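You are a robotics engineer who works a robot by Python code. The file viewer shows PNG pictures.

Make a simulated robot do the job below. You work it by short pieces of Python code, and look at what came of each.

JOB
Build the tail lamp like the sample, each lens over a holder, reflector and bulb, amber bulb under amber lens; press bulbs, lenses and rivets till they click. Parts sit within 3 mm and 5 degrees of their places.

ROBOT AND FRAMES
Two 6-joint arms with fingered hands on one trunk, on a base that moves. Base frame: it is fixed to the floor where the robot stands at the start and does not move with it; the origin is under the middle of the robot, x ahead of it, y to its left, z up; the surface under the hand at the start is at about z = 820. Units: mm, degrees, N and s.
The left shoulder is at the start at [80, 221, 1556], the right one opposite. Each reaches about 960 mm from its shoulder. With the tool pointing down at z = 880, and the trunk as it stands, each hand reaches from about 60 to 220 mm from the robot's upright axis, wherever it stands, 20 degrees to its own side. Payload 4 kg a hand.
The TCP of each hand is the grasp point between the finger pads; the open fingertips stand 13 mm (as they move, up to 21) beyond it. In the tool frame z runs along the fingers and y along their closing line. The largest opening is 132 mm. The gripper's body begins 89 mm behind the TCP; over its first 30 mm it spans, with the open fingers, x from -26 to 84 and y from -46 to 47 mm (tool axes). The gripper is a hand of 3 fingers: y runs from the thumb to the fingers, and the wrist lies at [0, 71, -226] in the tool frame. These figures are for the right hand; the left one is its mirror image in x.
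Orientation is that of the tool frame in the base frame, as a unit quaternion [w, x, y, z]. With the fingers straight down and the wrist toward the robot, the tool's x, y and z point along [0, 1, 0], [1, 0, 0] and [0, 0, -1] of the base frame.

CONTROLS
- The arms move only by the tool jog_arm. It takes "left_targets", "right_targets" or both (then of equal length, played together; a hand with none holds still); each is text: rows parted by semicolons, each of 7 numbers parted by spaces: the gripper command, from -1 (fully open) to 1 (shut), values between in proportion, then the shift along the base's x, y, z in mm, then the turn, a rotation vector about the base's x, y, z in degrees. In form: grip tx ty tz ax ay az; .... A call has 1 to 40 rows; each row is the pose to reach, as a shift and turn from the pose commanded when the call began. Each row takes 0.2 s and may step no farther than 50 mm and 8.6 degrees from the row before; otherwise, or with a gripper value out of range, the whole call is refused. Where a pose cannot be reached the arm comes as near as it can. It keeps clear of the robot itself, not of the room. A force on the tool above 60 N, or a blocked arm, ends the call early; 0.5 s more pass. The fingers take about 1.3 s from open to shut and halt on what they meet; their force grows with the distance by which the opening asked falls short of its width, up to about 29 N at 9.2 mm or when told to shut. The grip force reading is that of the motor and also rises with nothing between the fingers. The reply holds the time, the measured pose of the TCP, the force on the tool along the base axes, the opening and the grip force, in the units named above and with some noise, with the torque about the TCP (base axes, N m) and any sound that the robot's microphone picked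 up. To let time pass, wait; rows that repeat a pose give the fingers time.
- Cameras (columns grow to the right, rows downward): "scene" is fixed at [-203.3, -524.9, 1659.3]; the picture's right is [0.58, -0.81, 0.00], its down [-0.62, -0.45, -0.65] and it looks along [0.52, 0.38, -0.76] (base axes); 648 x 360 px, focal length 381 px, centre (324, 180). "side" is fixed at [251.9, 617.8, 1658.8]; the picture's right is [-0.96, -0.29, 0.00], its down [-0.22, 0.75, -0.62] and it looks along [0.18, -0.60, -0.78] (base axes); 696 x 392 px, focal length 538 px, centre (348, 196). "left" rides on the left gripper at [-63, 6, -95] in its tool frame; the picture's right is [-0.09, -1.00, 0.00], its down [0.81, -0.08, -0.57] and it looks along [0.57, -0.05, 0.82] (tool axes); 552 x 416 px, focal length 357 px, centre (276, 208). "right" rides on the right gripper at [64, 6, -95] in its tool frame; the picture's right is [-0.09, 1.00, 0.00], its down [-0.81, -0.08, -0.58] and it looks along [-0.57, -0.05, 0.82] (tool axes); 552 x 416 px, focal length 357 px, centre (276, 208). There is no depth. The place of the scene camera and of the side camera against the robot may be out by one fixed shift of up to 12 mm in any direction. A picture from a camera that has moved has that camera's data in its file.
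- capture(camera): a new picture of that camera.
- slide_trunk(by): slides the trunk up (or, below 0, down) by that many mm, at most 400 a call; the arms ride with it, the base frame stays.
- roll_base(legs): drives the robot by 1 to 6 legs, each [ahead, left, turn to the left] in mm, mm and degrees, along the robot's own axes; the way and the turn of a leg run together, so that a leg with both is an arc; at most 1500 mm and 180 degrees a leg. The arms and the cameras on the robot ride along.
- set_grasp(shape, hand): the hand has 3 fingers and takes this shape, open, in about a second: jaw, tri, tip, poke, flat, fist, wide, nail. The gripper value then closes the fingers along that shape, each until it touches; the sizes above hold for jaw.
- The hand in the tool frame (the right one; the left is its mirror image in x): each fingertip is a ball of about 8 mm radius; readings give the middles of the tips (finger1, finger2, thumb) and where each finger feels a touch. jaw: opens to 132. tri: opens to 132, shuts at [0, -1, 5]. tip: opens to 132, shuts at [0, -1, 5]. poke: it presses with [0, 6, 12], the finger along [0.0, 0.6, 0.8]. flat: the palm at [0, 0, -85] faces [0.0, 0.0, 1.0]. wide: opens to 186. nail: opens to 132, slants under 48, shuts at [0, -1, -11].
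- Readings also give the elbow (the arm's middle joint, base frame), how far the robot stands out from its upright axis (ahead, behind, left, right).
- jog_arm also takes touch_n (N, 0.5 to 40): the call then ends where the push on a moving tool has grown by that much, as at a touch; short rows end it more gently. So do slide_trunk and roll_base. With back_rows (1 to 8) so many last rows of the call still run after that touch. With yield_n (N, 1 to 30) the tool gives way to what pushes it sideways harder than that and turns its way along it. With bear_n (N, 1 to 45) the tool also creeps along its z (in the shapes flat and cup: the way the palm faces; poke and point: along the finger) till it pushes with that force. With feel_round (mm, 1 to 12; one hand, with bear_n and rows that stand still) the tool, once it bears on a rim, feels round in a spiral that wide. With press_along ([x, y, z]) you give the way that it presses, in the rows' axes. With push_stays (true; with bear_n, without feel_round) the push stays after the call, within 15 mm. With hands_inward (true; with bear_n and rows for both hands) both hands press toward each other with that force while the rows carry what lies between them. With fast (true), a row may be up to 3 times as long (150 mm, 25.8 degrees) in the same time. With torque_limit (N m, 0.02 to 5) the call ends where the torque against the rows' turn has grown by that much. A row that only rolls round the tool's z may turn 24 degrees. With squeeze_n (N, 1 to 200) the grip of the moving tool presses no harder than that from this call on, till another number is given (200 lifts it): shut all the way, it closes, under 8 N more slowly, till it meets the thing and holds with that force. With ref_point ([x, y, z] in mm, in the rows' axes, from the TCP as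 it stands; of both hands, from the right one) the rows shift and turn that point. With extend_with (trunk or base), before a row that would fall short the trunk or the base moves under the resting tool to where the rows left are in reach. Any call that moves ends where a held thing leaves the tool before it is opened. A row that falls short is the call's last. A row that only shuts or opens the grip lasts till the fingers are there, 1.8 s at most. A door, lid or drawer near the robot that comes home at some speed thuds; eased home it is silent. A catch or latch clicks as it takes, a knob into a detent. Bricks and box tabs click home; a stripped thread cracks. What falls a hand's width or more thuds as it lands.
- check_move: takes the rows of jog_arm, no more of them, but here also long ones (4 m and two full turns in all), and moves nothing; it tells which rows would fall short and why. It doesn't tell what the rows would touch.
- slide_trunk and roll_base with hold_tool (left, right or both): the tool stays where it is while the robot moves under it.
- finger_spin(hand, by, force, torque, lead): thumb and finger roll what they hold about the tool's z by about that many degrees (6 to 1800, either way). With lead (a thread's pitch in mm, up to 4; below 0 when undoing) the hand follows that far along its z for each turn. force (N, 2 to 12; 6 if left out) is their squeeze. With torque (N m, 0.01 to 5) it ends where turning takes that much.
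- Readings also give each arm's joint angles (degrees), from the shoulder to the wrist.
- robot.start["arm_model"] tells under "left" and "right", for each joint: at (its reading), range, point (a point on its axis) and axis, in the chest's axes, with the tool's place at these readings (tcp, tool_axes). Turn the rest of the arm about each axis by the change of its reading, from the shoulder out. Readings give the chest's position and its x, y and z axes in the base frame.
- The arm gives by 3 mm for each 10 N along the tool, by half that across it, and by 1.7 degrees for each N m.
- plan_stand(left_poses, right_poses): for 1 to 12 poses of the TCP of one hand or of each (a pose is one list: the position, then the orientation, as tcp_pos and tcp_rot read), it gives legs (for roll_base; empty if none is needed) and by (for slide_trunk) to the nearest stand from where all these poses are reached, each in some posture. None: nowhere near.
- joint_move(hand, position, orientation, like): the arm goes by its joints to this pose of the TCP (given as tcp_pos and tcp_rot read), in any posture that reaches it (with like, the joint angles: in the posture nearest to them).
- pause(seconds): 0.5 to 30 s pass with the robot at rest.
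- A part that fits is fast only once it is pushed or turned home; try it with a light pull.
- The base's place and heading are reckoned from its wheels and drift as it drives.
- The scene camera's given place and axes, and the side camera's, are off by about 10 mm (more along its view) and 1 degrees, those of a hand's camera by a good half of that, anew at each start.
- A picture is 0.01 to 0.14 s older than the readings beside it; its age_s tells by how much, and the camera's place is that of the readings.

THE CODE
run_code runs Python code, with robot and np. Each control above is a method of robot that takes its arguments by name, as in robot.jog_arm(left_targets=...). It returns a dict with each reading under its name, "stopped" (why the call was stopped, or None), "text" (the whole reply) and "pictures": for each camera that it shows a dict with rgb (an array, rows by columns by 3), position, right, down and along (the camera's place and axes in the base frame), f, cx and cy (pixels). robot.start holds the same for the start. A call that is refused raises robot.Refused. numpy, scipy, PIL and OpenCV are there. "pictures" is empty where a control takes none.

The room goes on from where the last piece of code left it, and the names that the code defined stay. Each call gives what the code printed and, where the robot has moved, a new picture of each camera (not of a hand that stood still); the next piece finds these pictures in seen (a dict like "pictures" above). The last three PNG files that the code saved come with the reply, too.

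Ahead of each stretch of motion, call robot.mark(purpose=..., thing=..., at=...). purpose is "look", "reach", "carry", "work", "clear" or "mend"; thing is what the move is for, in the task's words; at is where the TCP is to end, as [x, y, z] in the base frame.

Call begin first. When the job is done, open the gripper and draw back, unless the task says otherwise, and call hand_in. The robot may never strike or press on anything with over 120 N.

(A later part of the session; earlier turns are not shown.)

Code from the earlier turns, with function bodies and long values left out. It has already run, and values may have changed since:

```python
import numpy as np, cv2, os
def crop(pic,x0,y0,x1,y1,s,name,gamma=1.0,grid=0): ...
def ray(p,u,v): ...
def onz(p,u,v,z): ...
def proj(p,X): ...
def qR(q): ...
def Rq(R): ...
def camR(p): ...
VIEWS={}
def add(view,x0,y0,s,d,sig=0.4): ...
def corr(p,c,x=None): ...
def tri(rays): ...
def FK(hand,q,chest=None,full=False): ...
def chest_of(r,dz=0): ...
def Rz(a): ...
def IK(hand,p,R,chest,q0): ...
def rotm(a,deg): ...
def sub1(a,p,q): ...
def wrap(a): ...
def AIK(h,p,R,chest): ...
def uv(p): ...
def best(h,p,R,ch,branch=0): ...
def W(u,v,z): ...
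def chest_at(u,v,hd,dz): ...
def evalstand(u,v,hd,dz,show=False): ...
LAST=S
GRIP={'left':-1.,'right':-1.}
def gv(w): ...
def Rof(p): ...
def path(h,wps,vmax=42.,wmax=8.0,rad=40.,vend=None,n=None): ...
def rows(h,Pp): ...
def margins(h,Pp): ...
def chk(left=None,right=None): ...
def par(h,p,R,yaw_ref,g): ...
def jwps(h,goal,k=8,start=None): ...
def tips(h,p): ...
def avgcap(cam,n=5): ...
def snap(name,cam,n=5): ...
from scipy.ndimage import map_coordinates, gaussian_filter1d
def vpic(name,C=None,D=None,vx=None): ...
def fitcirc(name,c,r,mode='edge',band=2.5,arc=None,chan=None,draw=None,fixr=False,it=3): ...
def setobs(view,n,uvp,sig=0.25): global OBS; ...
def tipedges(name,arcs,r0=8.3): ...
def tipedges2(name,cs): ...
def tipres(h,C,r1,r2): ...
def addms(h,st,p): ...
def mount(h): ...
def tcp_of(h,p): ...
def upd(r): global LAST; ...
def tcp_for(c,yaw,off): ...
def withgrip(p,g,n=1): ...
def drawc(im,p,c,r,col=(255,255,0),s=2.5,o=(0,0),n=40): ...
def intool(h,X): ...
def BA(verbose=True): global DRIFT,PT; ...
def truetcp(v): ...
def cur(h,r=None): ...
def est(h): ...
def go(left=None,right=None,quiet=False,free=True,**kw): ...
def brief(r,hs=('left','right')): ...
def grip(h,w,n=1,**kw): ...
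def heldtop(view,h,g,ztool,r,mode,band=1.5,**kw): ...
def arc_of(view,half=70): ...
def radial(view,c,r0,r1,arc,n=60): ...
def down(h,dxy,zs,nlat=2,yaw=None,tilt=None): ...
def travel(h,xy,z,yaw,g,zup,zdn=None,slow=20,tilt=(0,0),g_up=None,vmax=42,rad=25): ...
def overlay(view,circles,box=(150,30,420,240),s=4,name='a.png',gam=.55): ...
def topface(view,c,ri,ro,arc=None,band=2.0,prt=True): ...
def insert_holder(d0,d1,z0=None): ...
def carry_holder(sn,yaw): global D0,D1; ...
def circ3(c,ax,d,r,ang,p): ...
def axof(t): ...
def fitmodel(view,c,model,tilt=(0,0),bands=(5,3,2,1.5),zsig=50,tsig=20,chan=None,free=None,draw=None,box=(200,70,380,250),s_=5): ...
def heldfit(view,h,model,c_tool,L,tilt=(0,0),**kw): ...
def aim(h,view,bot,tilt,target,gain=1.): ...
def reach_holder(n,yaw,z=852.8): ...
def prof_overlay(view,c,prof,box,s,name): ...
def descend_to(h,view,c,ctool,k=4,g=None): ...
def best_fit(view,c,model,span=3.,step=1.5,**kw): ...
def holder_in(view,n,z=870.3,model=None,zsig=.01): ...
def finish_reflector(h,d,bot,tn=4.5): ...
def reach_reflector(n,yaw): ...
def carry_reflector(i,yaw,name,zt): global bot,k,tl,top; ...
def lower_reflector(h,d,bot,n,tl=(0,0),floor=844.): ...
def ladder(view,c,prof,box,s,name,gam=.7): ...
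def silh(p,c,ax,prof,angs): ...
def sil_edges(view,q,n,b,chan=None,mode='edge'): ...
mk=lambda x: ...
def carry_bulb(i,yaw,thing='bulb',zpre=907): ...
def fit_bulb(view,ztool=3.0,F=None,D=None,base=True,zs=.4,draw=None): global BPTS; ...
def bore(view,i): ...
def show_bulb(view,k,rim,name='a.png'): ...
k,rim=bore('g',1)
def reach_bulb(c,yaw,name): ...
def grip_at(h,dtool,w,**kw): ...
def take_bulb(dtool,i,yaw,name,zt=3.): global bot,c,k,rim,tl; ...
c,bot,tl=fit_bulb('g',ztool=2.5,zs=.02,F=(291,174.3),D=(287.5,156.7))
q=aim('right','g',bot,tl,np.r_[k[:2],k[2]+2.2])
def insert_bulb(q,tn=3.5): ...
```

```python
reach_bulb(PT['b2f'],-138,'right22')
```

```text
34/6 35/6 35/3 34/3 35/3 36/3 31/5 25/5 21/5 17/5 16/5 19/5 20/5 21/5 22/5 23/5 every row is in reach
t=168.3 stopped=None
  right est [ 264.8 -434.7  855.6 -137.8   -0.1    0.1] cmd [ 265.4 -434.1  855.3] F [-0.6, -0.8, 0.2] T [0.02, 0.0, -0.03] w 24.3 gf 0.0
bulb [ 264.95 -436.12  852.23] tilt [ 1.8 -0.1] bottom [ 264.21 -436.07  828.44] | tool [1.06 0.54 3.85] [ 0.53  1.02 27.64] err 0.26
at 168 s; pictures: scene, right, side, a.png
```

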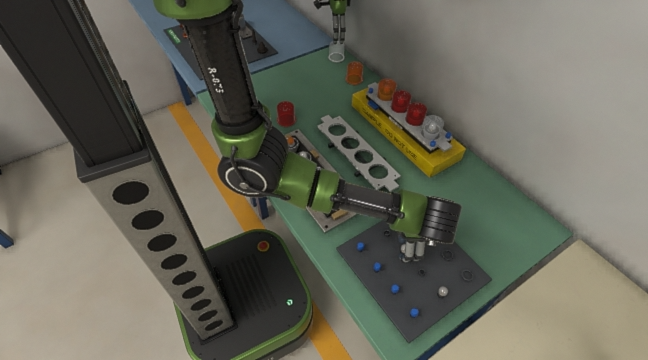

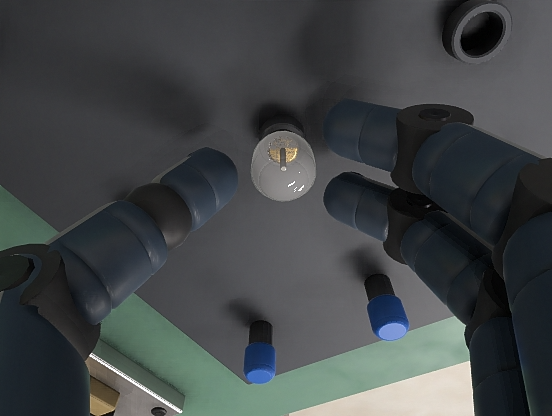

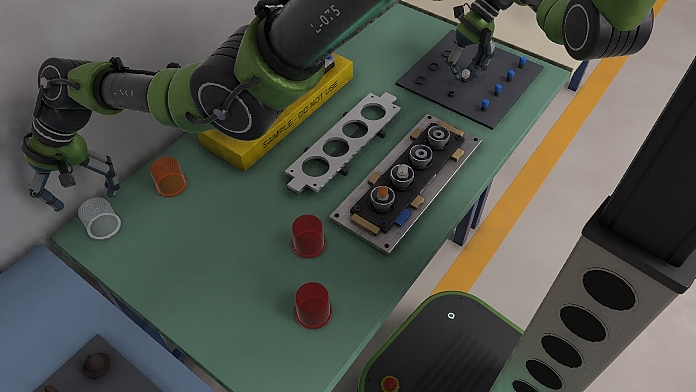

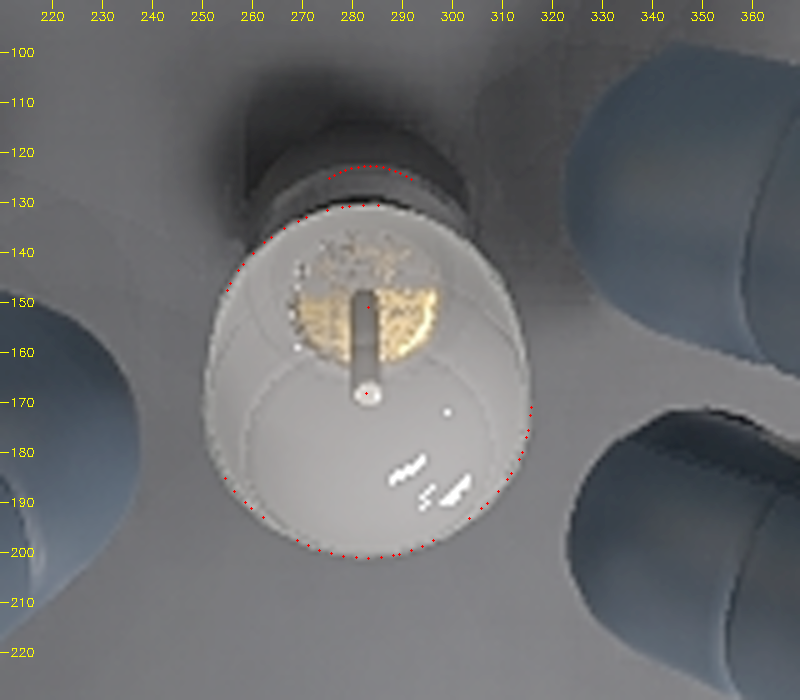

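```python
take_bulb((1.2,-1.7,.5),3,-138,'right23',zt=2.5)
```

```text
12.8 5.2 [[6.3, 8.5, 5.3], [-5.3, 9.1, 4.8], [-0.5, -7.2, 3.1]]
22/5 22/5 20/5 16/5 15/5 18/5 22/5 27/5 32/5 34/3 33/3 33/3 36/3 37/3 every row is in reach
t=173.1 stopped=None
  right est [ 320.7 -135.5  904.3 -137.9   -0.     0.1] cmd [ 320.4 -134.6  903.3] F [-0.4, 0.0, -0.4] T [0.0, 0.0, -0.01] w 12.5 gf 4.6
   > right_touch: [[7.4, 7.9, 5.2], [-7.3, 7.8, 4.9], [-1.1, -6.7, 3.9]]
[[11.6, 13.0, 4.1], [-11.1, 13.3, 5.7], [0.4, -14.1, 3.8]]
bulb [ 319.9  -136.63  901.65] tilt [0.7 0.3] bottom [ 319.63 -136.75  877.85] | tool [0.2  1.63 2.5 ] [ 0.12  1.88 26.3 ] err 0.21
rim [ 318.58 -135.43  873.31] 0.11 bore [ 318.39 -136.15  871.71] 0.24
shift [-1.24  0.6  -6.14]
at 173 s; pictures: scene, right, side, a.png
```

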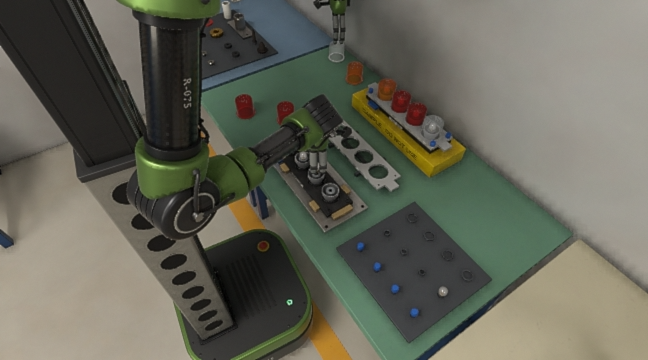

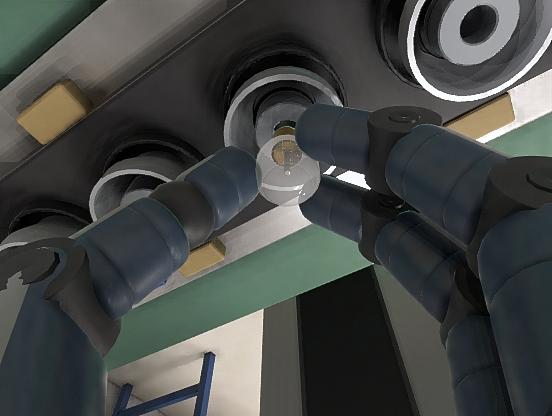

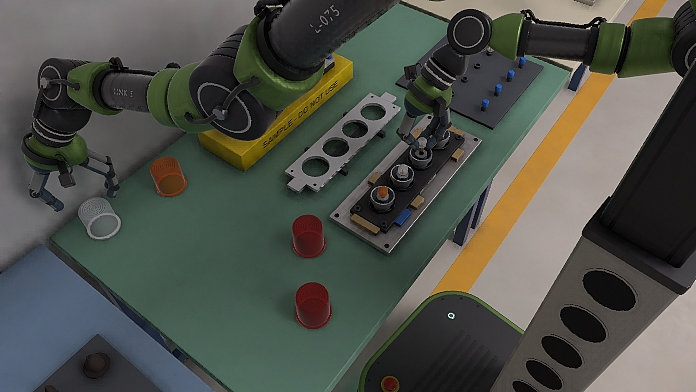

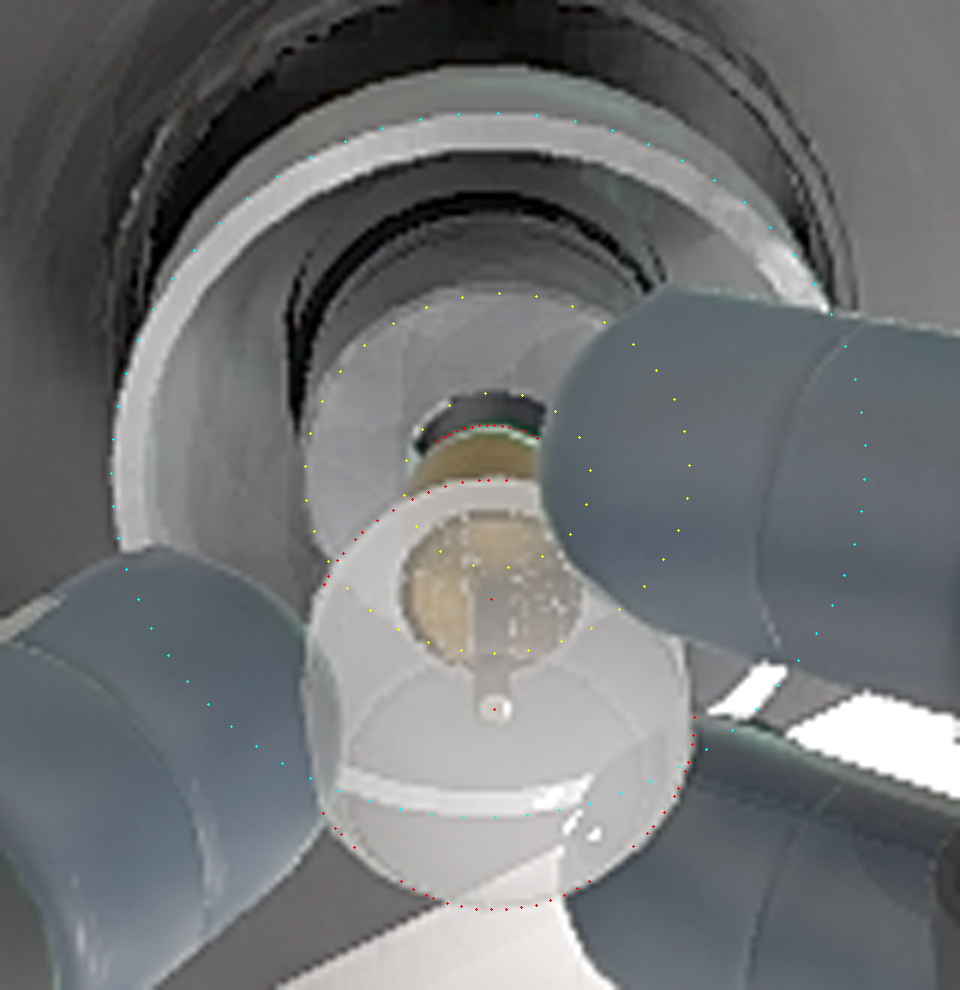

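```python
q=aim('right','g',bot,(0,0),np.r_[k[:2],k[2]+2.2]);r=insert_bulb(q)
```

```text
t=175.1 stopped=stopped in row 8 (right hand): the force on the tool changed by as much as was asked; the commanded pose now lies on the row's line, as far along as the tool got
  right est [ 318.5 -133.   895.9 -137.9   -0.     0.1] cmd [ 318.5 -133.   895.9] F [-0.1, 0.9, 0.2] T [0.03, -0.01, 0.0] w 12.9 gf 7.2
   > right_touch: [[7.7, 8.3, 3.9], [-6.8, 8.6, 4.8], [0.0, -6.9, 3.0]]
   > stopped in row 8 (right hand): the force on the tool changed by as much as was asked; the commanded pose now lies on the row's line, as far along as the tool got
went 3.524679199691036
at 175 s; pictures: scene, right, side, a.png
```

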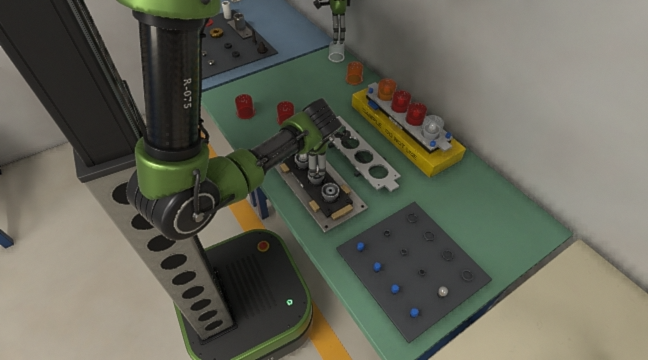

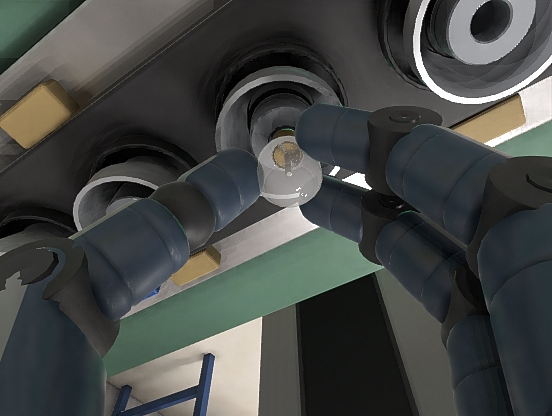

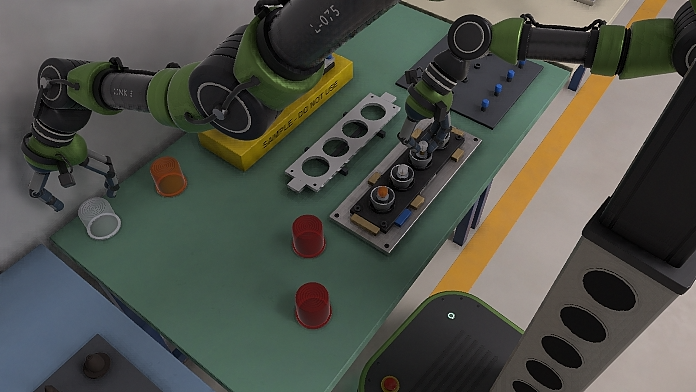

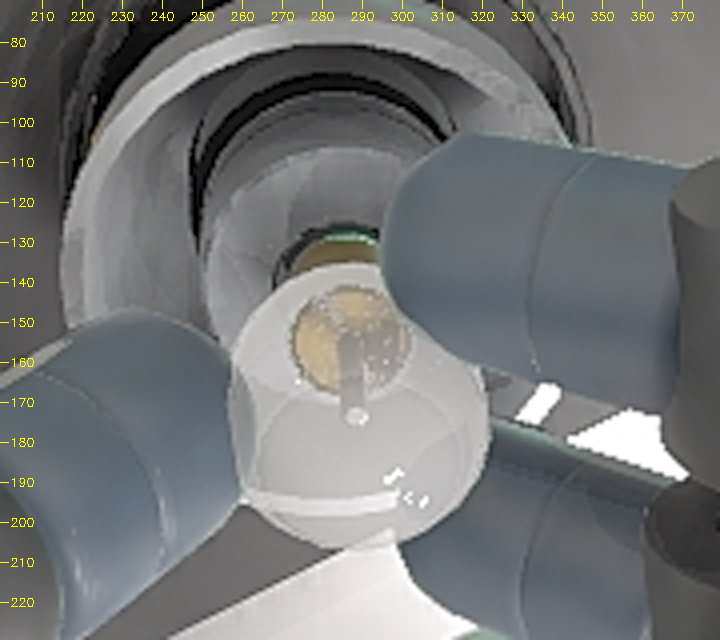

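```python
c,bot,tl=fit_bulb('g',ztool=2.5,zs=.02)
k,rim=bore('g',3);print('shift',k-bot);show_bulb('g',k,rim)
```

```text
bulb [ 317.48 -134.31  893.95] tilt [ 0.2 -1.4] bottom [ 317.38 -133.72  870.16] | tool [-0.25  1.99  2.5 ] [-0.73  1.63 26.29] err 0.32
rim [ 317.68 -132.24  865.22] 0.46 bore [ 316.46 -131.34  863.62] 0.49
shift [-0.92  2.39 -6.54]
at 175 s; pictures: a.png
```

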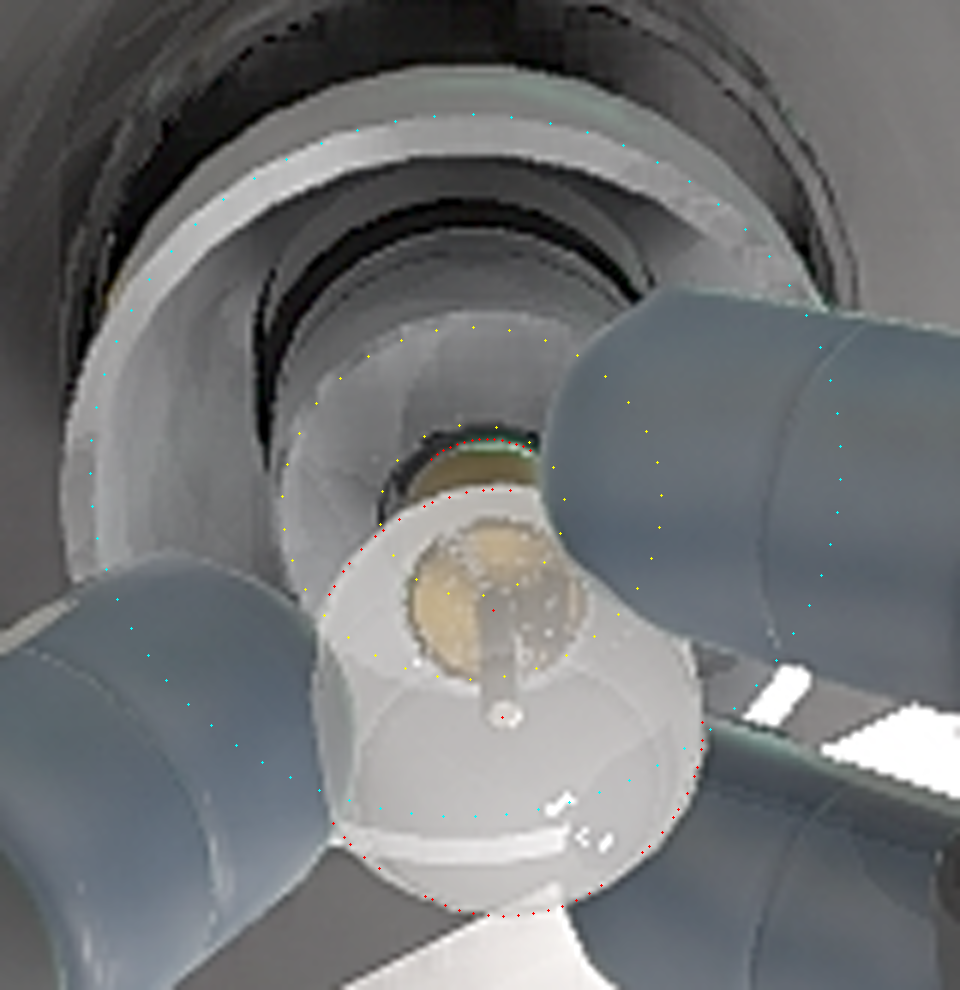

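```python
def bore(view,i):
    p=vpic(view)
    X,o=circ3(np.r_[PT['S%d'%i][:2],872],np.array([0,0,1.]),0,20,np.array([60.]),p);sg=1 if proj(p,X)[0,0]<proj(p,o)[0] else -1
    A=lambda a,b:(a,b) if sg>0 else (-b,-a)
    M=[[0,22.4,A(-55,95),'inbright'],[0,20.5,A(-50,95),'indark']]
    rim,e=best_fit(view,np.r_[PT['S%d'%i][:2],872.8],M,span=3,step=1.5,tsig=.01,zsig=.01)
    rim,e=fitmodel(view,rim[:3],M,bands=(2,1.5,1.5),tsig=.01)
    k,e2=best_fit(view,rim[:3]-[0,0,1.6],[[0,11.6,A(-40,100),'inbright'],[0,5.64,A(-40,70),'indark']],span=1,step=1,tsig=.01,zsig=.01)
    print('rim',rim[:3].round(2),round(e,2),'bore',k[:3].round(2),round(e2,2));return k[:3],rim[:3]
k,rim=bore('g',3);print('shift',k-bot,Rof(cur('right')).T@(k-bot));show_bulb('g',k,rim)
```

```text
rim [ 319.24 -133.9   874.05] 0.2 bore [ 318.38 -134.68  872.45] 0.55
shift [ 1.   -0.96  2.29] [ 1.38 -0.1  -2.29]
at 175 s; pictures: a.png
```

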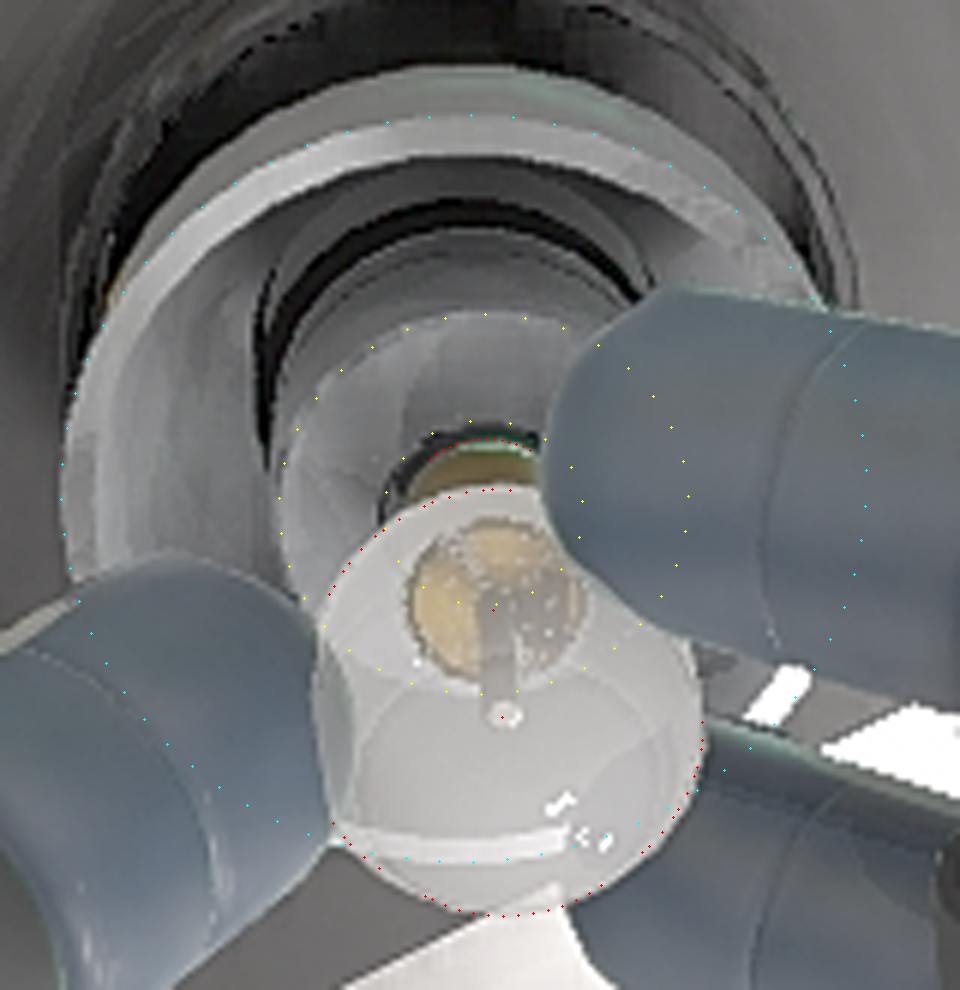

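```python
def finish_bulb(dtool,depth,tn=5):
    c0=cur('right');d=(Rof(c0)@np.r_[dtool,0])[:2]
    dz=[0,.8,2]+list(np.arange(4,depth-2,2))+list(depth+np.array([-1.8,-.5,.8,2.1,3.4,4.7]))
    r=go(right=down('right',d,c0[2]-np.array(dz)),touch_n=tn);snap('g','right')
    crop(VIEWS['g']['pic'],200,70,380,230,4,'a.png',0.6,10);return r
r=finish_bulb((.7,-.45),11)
```

```text
t=177.8 stopped=stopped in row 11 (right hand): the force on the tool changed by as much as was asked; the commanded pose now lies on the row's line, as far along as the tool got
  right est [ 319.  -134.   885.8 -137.8    0.     0. ] cmd [ 319.  -134.   885.8] F [-0.1, -0.3, 1.1] T [0.0, 0.0, 0.02] w 12.8 gf 7.8
   > right_touch: [[7.9, 7.9, 4.2], [-7.4, 7.4, 5.7], [-0.2, -6.7, 2.8]]
   > heard: snap
   > stopped in row 11 (right hand): the force on the tool changed by as much as was asked; the commanded pose now lies on the row's line, as far along as the tool got
at 178 s; pictures: scene, right, side, a.png
```

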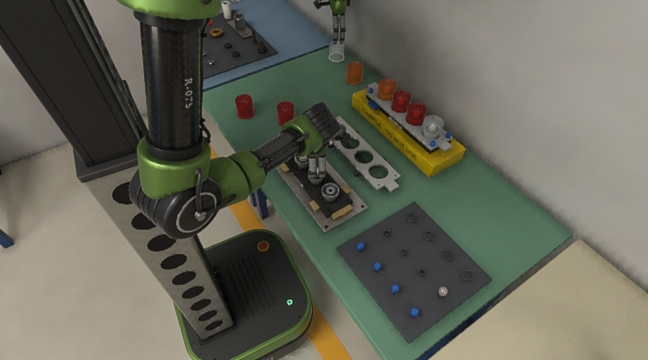

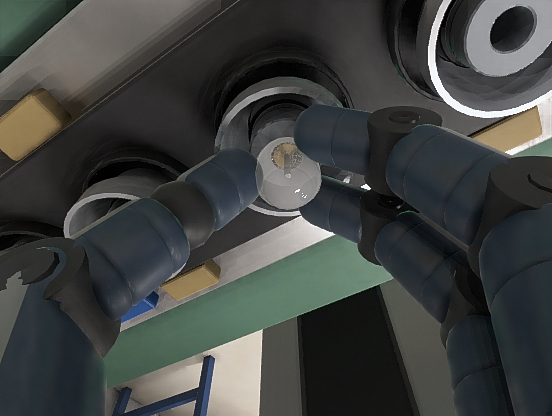

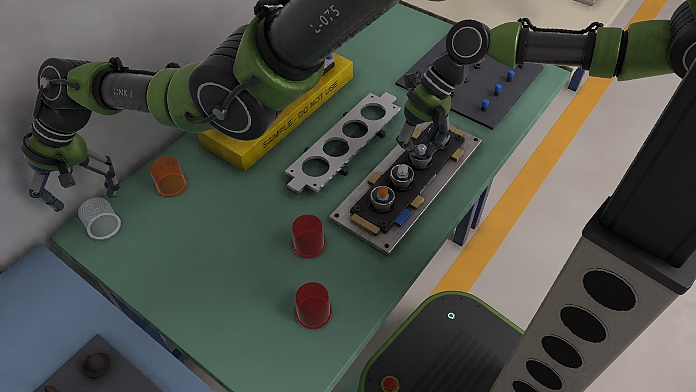

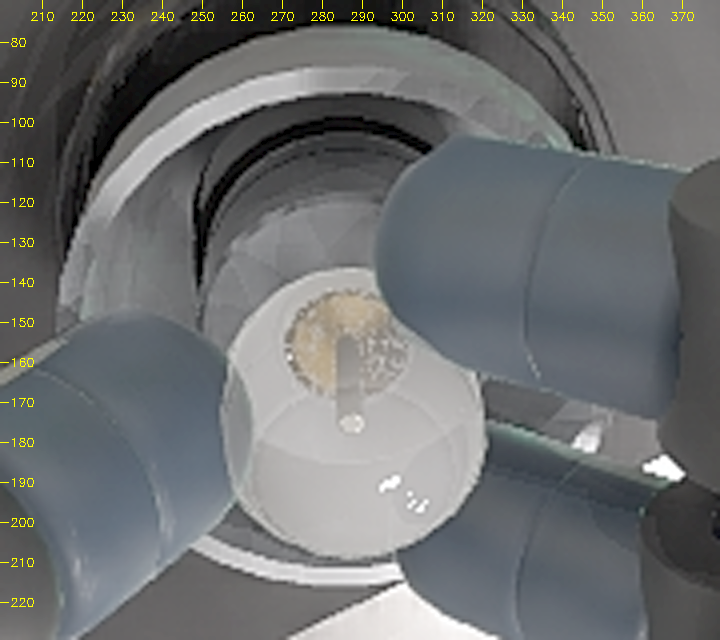

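```python
b4=PT['b3f']+(PT['b3f']-PT['b1f'])/2+[.3,-.3,0];print(b4,PT['b4'])
reach_bulb(b4,-148,'right24')
```

```text
[ 216.95 -554.69  851.36] [ 217.22 -554.58  850.69]
38/3 33/3 33/3 34/3 32/5 27/5 23/5 19/5 17/5 15/5 15/5 16/5 19/5 20/5 22/5 23/5 24/5 every row is in reach
t=183.6 stopped=None
  right est [ 217.6 -552.8  854.8 -148.3    0.     0.2] cmd [ 218.7 -553.4  855.1] F [0.6, -0.1, -0.3] T [-0.02, -0.01, 0.01] w 24.4 gf 0.0
bulb [ 215.48 -553.35  851.81] tilt [-1. -0.] bottom [ 215.88 -553.34  828.01] | tool [-0.42  1.94  3.32] [-0.17  1.53 27.11] err 0.24
at 184 s; pictures: scene, right, side, a.png
```

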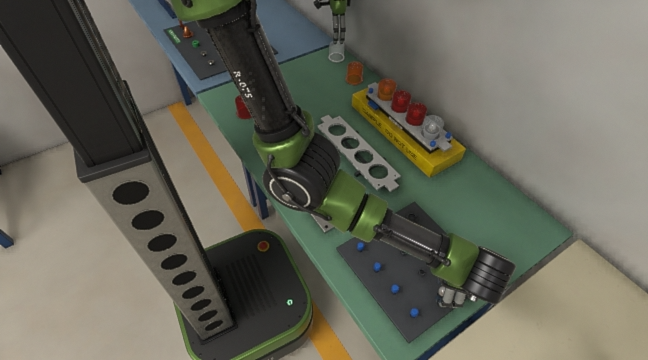

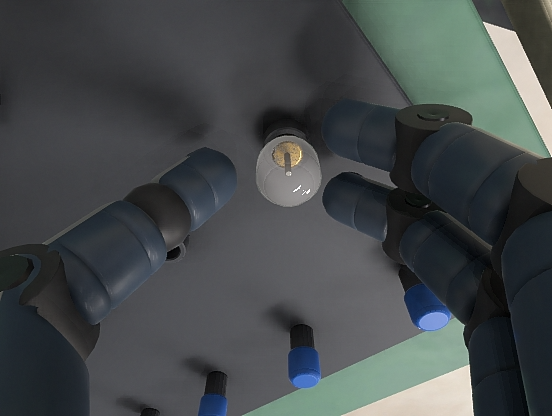

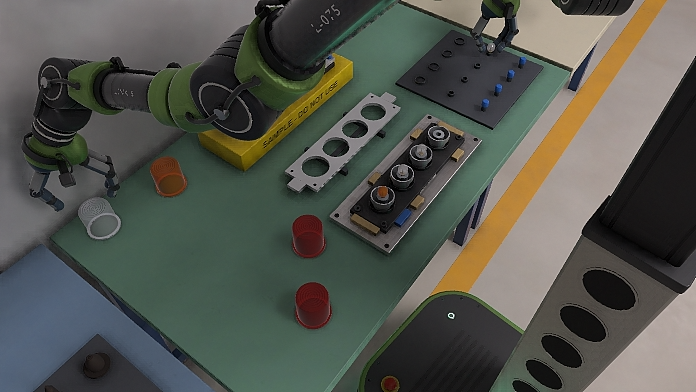

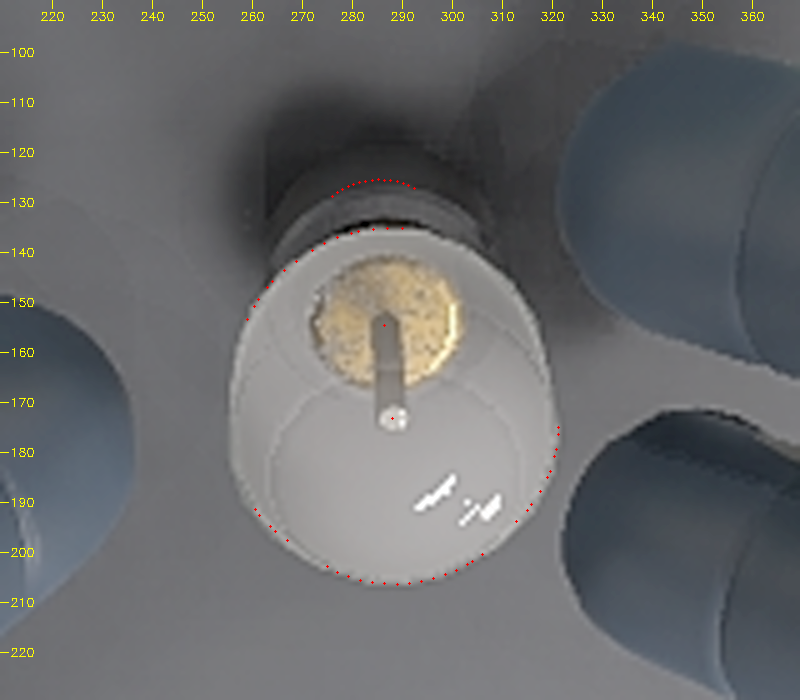

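```python
take_bulb((0,0,0),4,-148,'right25',zt=2.5)
```

```text
12.0 4.8 [[7.1, 8.0, 4.0], [-7.5, 8.8, 4.7], [0.0, -5.9, 3.0]]
23/5 22/5 20/5 16/5 14/5 14/5 16/5 18/5 21/5 25/5 30/5 34/3 32/3 31/3 34/3 36/3 every row is in reach
t=188.6 stopped=None
  right est [ 296.  -199.9  900.5 -148.3   -0.1    0.2] cmd [ 295.5 -198.4  902.4] F [0.1, 0.3, -0.3] T [0.02, -0.02, 0.03] w 10.2 gf 5.5
   > right_touch: [[8.3, 7.1, 4.6], [-6.7, 8.0, 4.8], [0.1, -7.0, 4.3]]
[[11.8, 10.8, 5.0], [-11.5, 12.6, 5.4], [-0.1, -14.1, 3.6]]
bulb [ 294.58 -201.5   897.67] tilt [-0.3 -0.9] bottom [ 294.72 -201.14  873.87] | tool [0.25 2.22 2.5 ] [ 0.01  1.83 26.29] err 0.18
rim [ 292.68 -199.5   872.07] 0.11 bore [ 293.32 -199.64  870.47] 0.15
shift [-1.4  1.5 -3.4]
at 189 s; pictures: scene, right, side, a.png
```

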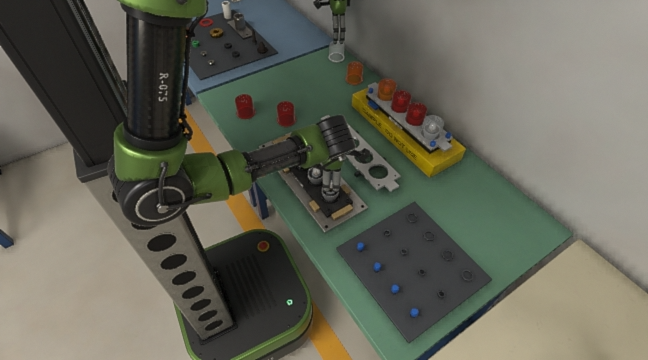

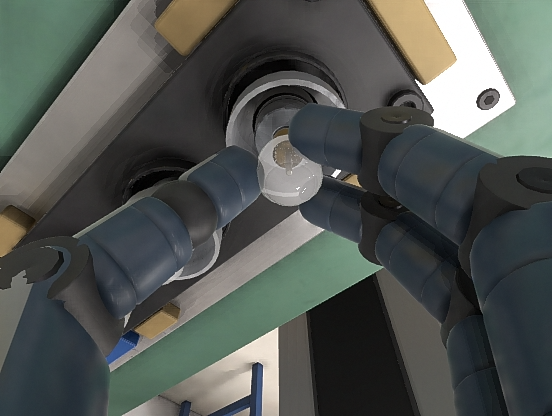

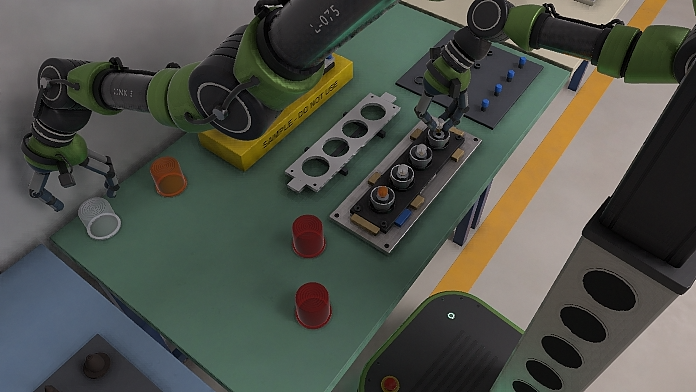

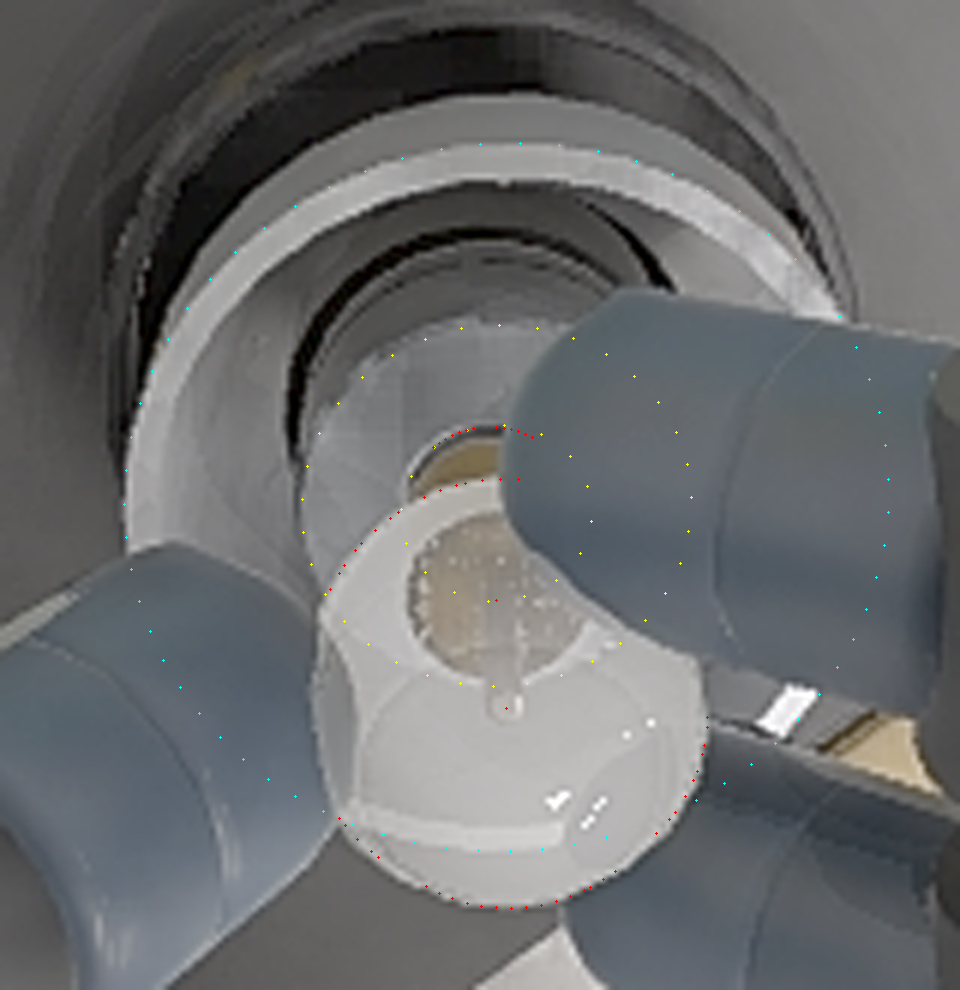

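```python
c0=cur('right');q=c0.copy();q[:3]+=Rof(c0)@np.array([-1.45,.3,1.3]);r=insert_bulb(q,tn=4)
```

```text
t=192.0 stopped=stopped in row 14 (right hand): the force on the tool changed by as much as was asked; the commanded pose now lies on the row's line, as far along as the tool got
  right est [ 295.8 -197.2  885.9 -148.4   -0.     0.3] cmd [ 295.8 -197.2  885.9] F [0.9, 0.6, 0.7] T [0.05, 0.03, 0.01] w 9.4 gf 6.7
   > right_touch: [[8.4, 8.4, 5.3], [-6.8, 8.4, 5.3], [0.3, -6.8, 4.7]]
   > heard: snap
   > stopped in row 14 (right hand): the force on the tool changed by as much as was asked; the commanded pose now lies on the row's line, as far along as the tool got
went 15.152167011704705
at 192 s; pictures: scene, right, side, a.png
```

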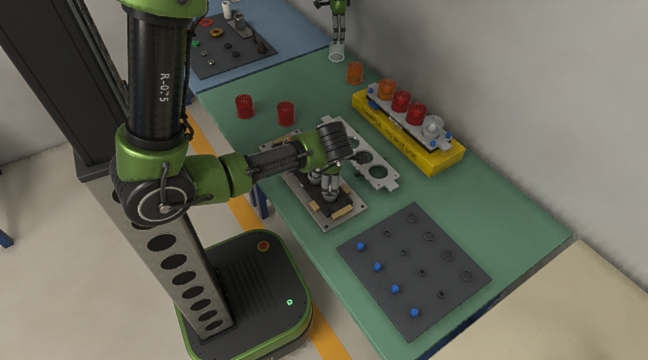

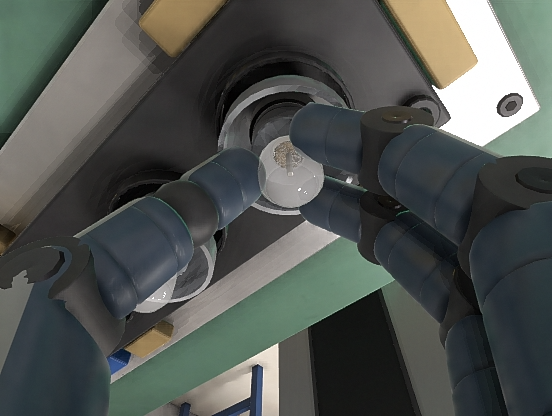

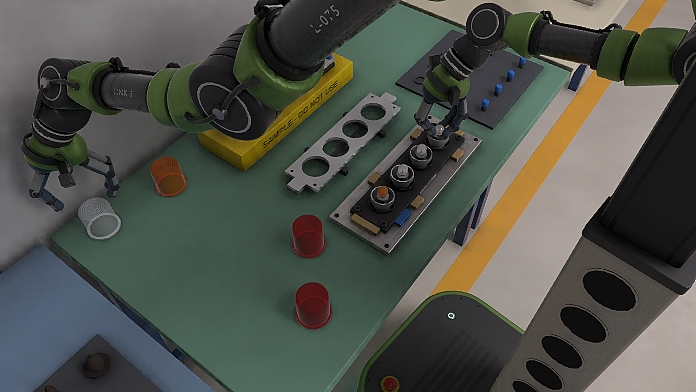

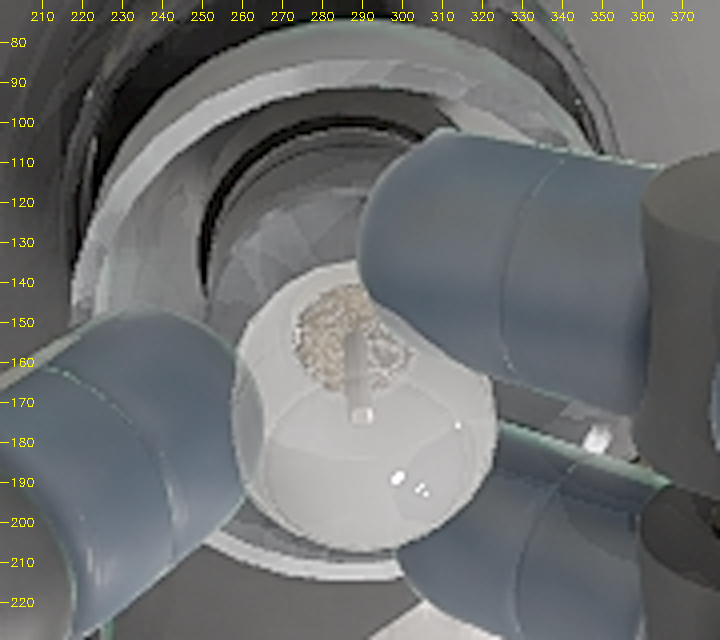

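```python
snap('preLc','left')
c0=np.r_[PT['Lc'][:2],825.3]
LM=[[0,30.8,(60,300),'inbright'],[0,25.6,(0,360),'indark']]
x,e=best_fit('preLc',c0,LM,span=3,step=1.5,tsig=.01,zsig=.01);print(x,e)
y,e=fitmodel('preLc',x[:3],LM+[[3,30.8,(-50,50),'edge'],[-52,27,(130,230),'inbright']],free=[(0,1),(1,1),(2,0),(3,0)],bands=(3,2,1.5),draw='a.png',box=(165,15,345,220),s_=5);print(y,e)
p_=vpic('preLc');th=np.radians(np.arange(100,260,4))
rr,I=radial('preLc',np.r_[x[:2],880],1,28,(0,360),120);m=I.mean(0);G=gaussian_filter1d(m,2,order=2);from scipy.signal import find_peaks;print(rr[find_peaks(G,height=.02)[0]])
for v in ('left3','left4','preR3','left9'):
    n='La' if v in('left3','left4') else 'Lc'
    for z in (824,825.3,826.5):
        a=fitcirc(v,np.r_[PT[n][:2],z],25.6,'indark',2.5,chan=(1,0,0));print(v,n,z,a[0].round(1),round(a[1],2),round(a[2],2))
```

```text
[871.79 167.24 825.3    0.    -0.  ] 0.28041819115271027
[871.79 167.24 825.3   -0.     0.    30.68  25.63  -1.03 -52.79] 0.4182522744251508
[ 1.5  2.5  4.   5.4  6.6  7.9  9.3 10.5 11.8 13.3 14.5 15.7 17.2 18.4
 19.7 21.2 22.4 26.2 26.6]
left3 La 824 [796.3  38.6 824. ] 26.18 0.06
left3 La 825.3 [795.3  39.5 825.3] 26.0 0.05
left3 La 826.5 [794.3  40.2 826.5] 25.83 0.06
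left4 La 824 [797.2  37.9 824. ] 26.26 0.06
left4 La 825.3 [795.4  39.3 825.3] 25.94 0.05
left4 La 826.5 [793.7  40.6 826.5] 25.65 0.06
preR3 Lc 824 [872.2 166.2 824. ] 26.14 0.05
preR3 Lc 825.3 [871.2 167.3 825.3] 25.9 0.05
preR3 Lc 826.5 [870.3 168.4 826.5] 25.68 0.05
left9 Lc 824 [873.3 166.  824. ] 24.56 0.34
left9 Lc 825.3 [873.6 165.9 825.3] 26.06 0.05
left9 Lc 826.5 [872.4 167.3 826.5] 25.76 0.05
at 192 s; pictures: a.png
```

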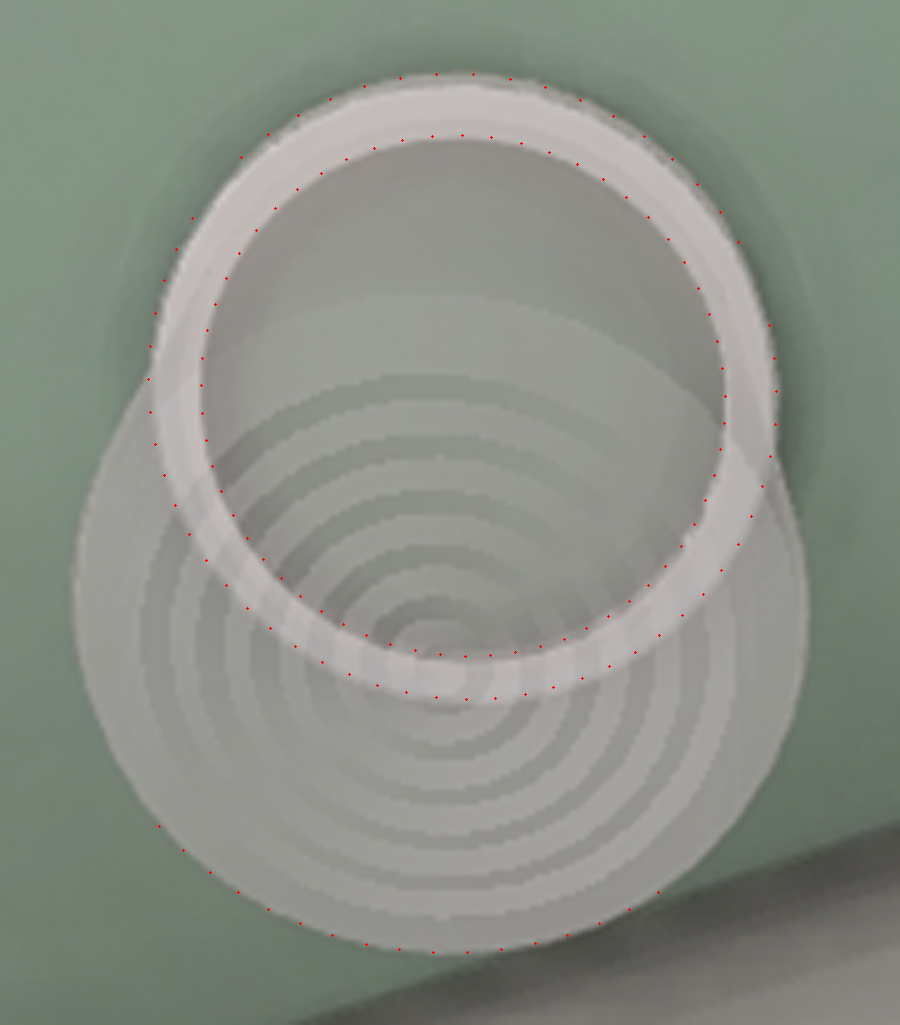

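```python
LM=[[0,30.75,(60,300),'inbright'],[0,25.8,(0,360),'indark']]
Lc=x[:3].copy()
robot.mark(purpose='clear',thing='bulb',at=cur('right')[:3].tolist())
grip('right',25,quiet=True)
r4=PT['r3t']+(PT['r3t']-PT['r1t'])/2;yaw=-155
pr=travel('right',tcp_for(r4,yaw,(0,3)),937,yaw,gv(25),935,937,slow=0)
ql=descend_to('left','preLc',Lc,(0,.7,47),4)[-1];ql[2]=cur('left')[2];print(ql,cur('left'))
pl=np.array([cur('left')+(ql-cur('left'))*a for a in (.5,1)])
chk(pl,pr)
robot.mark(purpose='reach',thing='clear lens',at=[ql[0],ql[1],872])
r=go(pl,pr);print(r['right_elbow'],r['trunk travel left (down, up)'])
for yaw in (-200,-215,-230):
    print(yaw,robot.check_move(left_targets=rows('left',[np.r_[PT['S4'][:2],894,yaw,0,0,GRIP['left']]]))['text'].split('\n')[0])
```

```text
[ 871.91  166.2   919.72 -138.98   -0.01    0.02   -0.09] [ 872.91  167.75  919.72 -138.98   -0.01    0.02   -0.09]
left 2 39/3 39/3
right 12 36/3 31/3 30/3 31/3 27/5 22/5 17/5 13/5 11/5 9/5 8/5 8/5
right hand would fall short: row 4, 5, 6, 7, 8, 9, 10, 11, 12 (row 4: the arm would meet the robot's body; short by 13.0 mm and 0.0 degrees; another posture of the arm reaches the last pose; with extend_with the robot looks for a place from which the rows are in reach)
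left fingertips at the last pose, as now bent (base frame): [[831.0, 146.0, 914.0], [846.0, 128.0, 914.0], [905.0, 195.0, 915.0]]
right fingertips at the last pose, as now bent (base frame): [[130.0, -540.0, 932.0], [118.0, -519.0, 932.0], [157.0, -514.0, 933.0]]
t=195.6 stopped=None
  left est [ 871.7  167.2  917.1 -139.    -0.     0.1] cmd [871.9 166.2 919.7] F [0.6, -0.1, -0.4] T [-0.02, -0.03, -0.01] w 70.6 gf 0.2
  right est [ 263.9 -264.   935.4 -149.4   -0.     0.1] cmd [ 171.  -457.3  936.6] F [0.3, 0.0, 0.1] T [0.0, -0.04, 0.0] w 24.7 gf 0.0
   > right hand out of reach, approached as far as the arm can: row 4 (row 4: the arm would meet the robot's body; short by 11.0 mm and 0.0 degrees)
[-45.3, -61.9, 1207.5] [-808.0, 32.0]
-200 every row is in reach
-215 every row is in reach
-230 every row is in reach
at 196 s; pictures: scene, right, side
```

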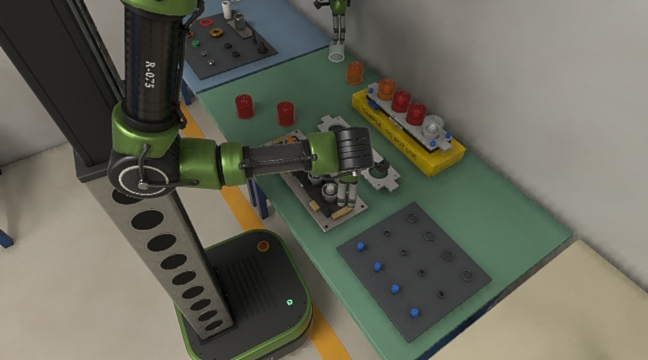

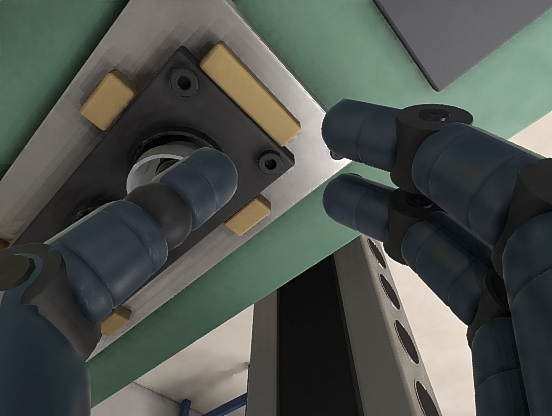

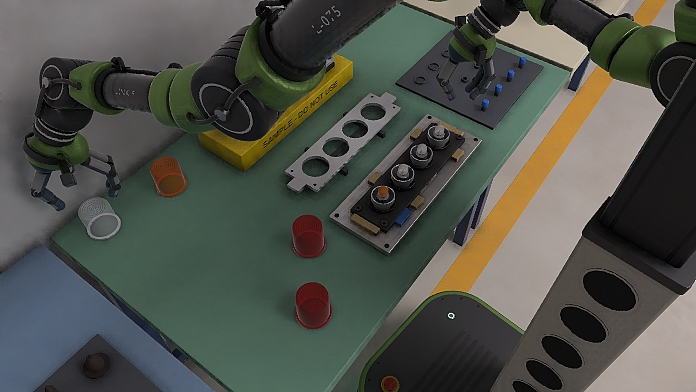

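```python
print(r['text'])
def cmd_from_check(h):
    import re,ast
    t=robot.check_move(**{h+'_targets':'%.3f 0 0 0 0 0 0'%GRIP[h]})['text'];print(t)
    T=np.array(ast.literal_eval(re.search(h+r' fingertips.*?: (\[\[.*\]\])',t).group(1)))
    return (T-np.array(LAST[h+'_fingertips'])@qR(LAST[h+'_tcp_rot']).T).mean(0)
print(cmd_from_check('right'),cmd_from_check('left'))
```

```text
clock: 195.6
left_tcp_pos: [872.0, 166.7, 917.3]
left_tcp_rot: [0.001, 0.91, -0.414, 0.0]
left_ft_force: [0.6, -0.1, -0.4]
left_wrist_torque: [-0.02, -0.03, -0.01]
left_width: 70.6
left_gripper_force: 0.2
left_shape: jaw
left_fingertips: [[-11.5, 43.5, 5.2], [12.3, 44.2, 5.4], [0.0, -45.9, 3.4]]
left_joint angles: [16.7, 33.3, 0.0, 43.0, -37.9, -55.5, -111.7]
left_elbow: [499.2, 181.8, 1264.7]
right_tcp_pos: [263.7, -264.8, 935.7]
right_tcp_rot: [0.002, 0.868, -0.496, 0.0]
right_ft_force: [0.3, 0.0, 0.1]
right_wrist_torque: [0.0, -0.04, 0.0]
right_width: 24.7
right_gripper_force: 0.0
right_shape: jaw
right_fingertips: [[11.8, 20.5, 5.4], [-12.9, 20.2, 6.0], [0.4, -21.6, 4.4]]
right_joint angles: [16.2, -28.5, 0.0, 117.0, 39.1, -78.9, 101.0]
right_elbow: [-45.3, -61.9, 1207.5]
right hand out of reach, approached as far as the arm can: row 4 (row 4: the arm would meet the robot's body; short by 11.0 mm and 0.0 degrees)
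left joints allow a turn about the tool's z of: [40.0, -20.0]
right joints allow a turn about the tool's z of: [50.0, -50.0]
trunk travel left (down, up): [-808.0, 32.0]
robot x, y, heading: [94.5, 68.3, -27.4]
stands out: [683.0, 290.0, 523.0, 340.0]
chest position: [94.8, 68.3, 1554.8]
chest axes: [[0.8854, -0.4648, -0.0018], [0.4648, 0.8854, -0.0006], [0.0018, -0.0003, 1.0]]
every row is in reach
right fingertips at the last pose, as now bent (base frame): [[251.0, -285.0, 929.0], [239.0, -265.0, 929.0], [281.0, -254.0, 931.0]]
every row is in reach
left fingertips at the last pose, as now bent (base frame): [[831.0, 146.0, 914.0], [846.0, 128.0, 914.0], [905.0, 195.0, 915.0]]
[ 262.61 -264.95  934.91] [871.   165.7  918.97]
at 196 s; pictures: scene, side
```

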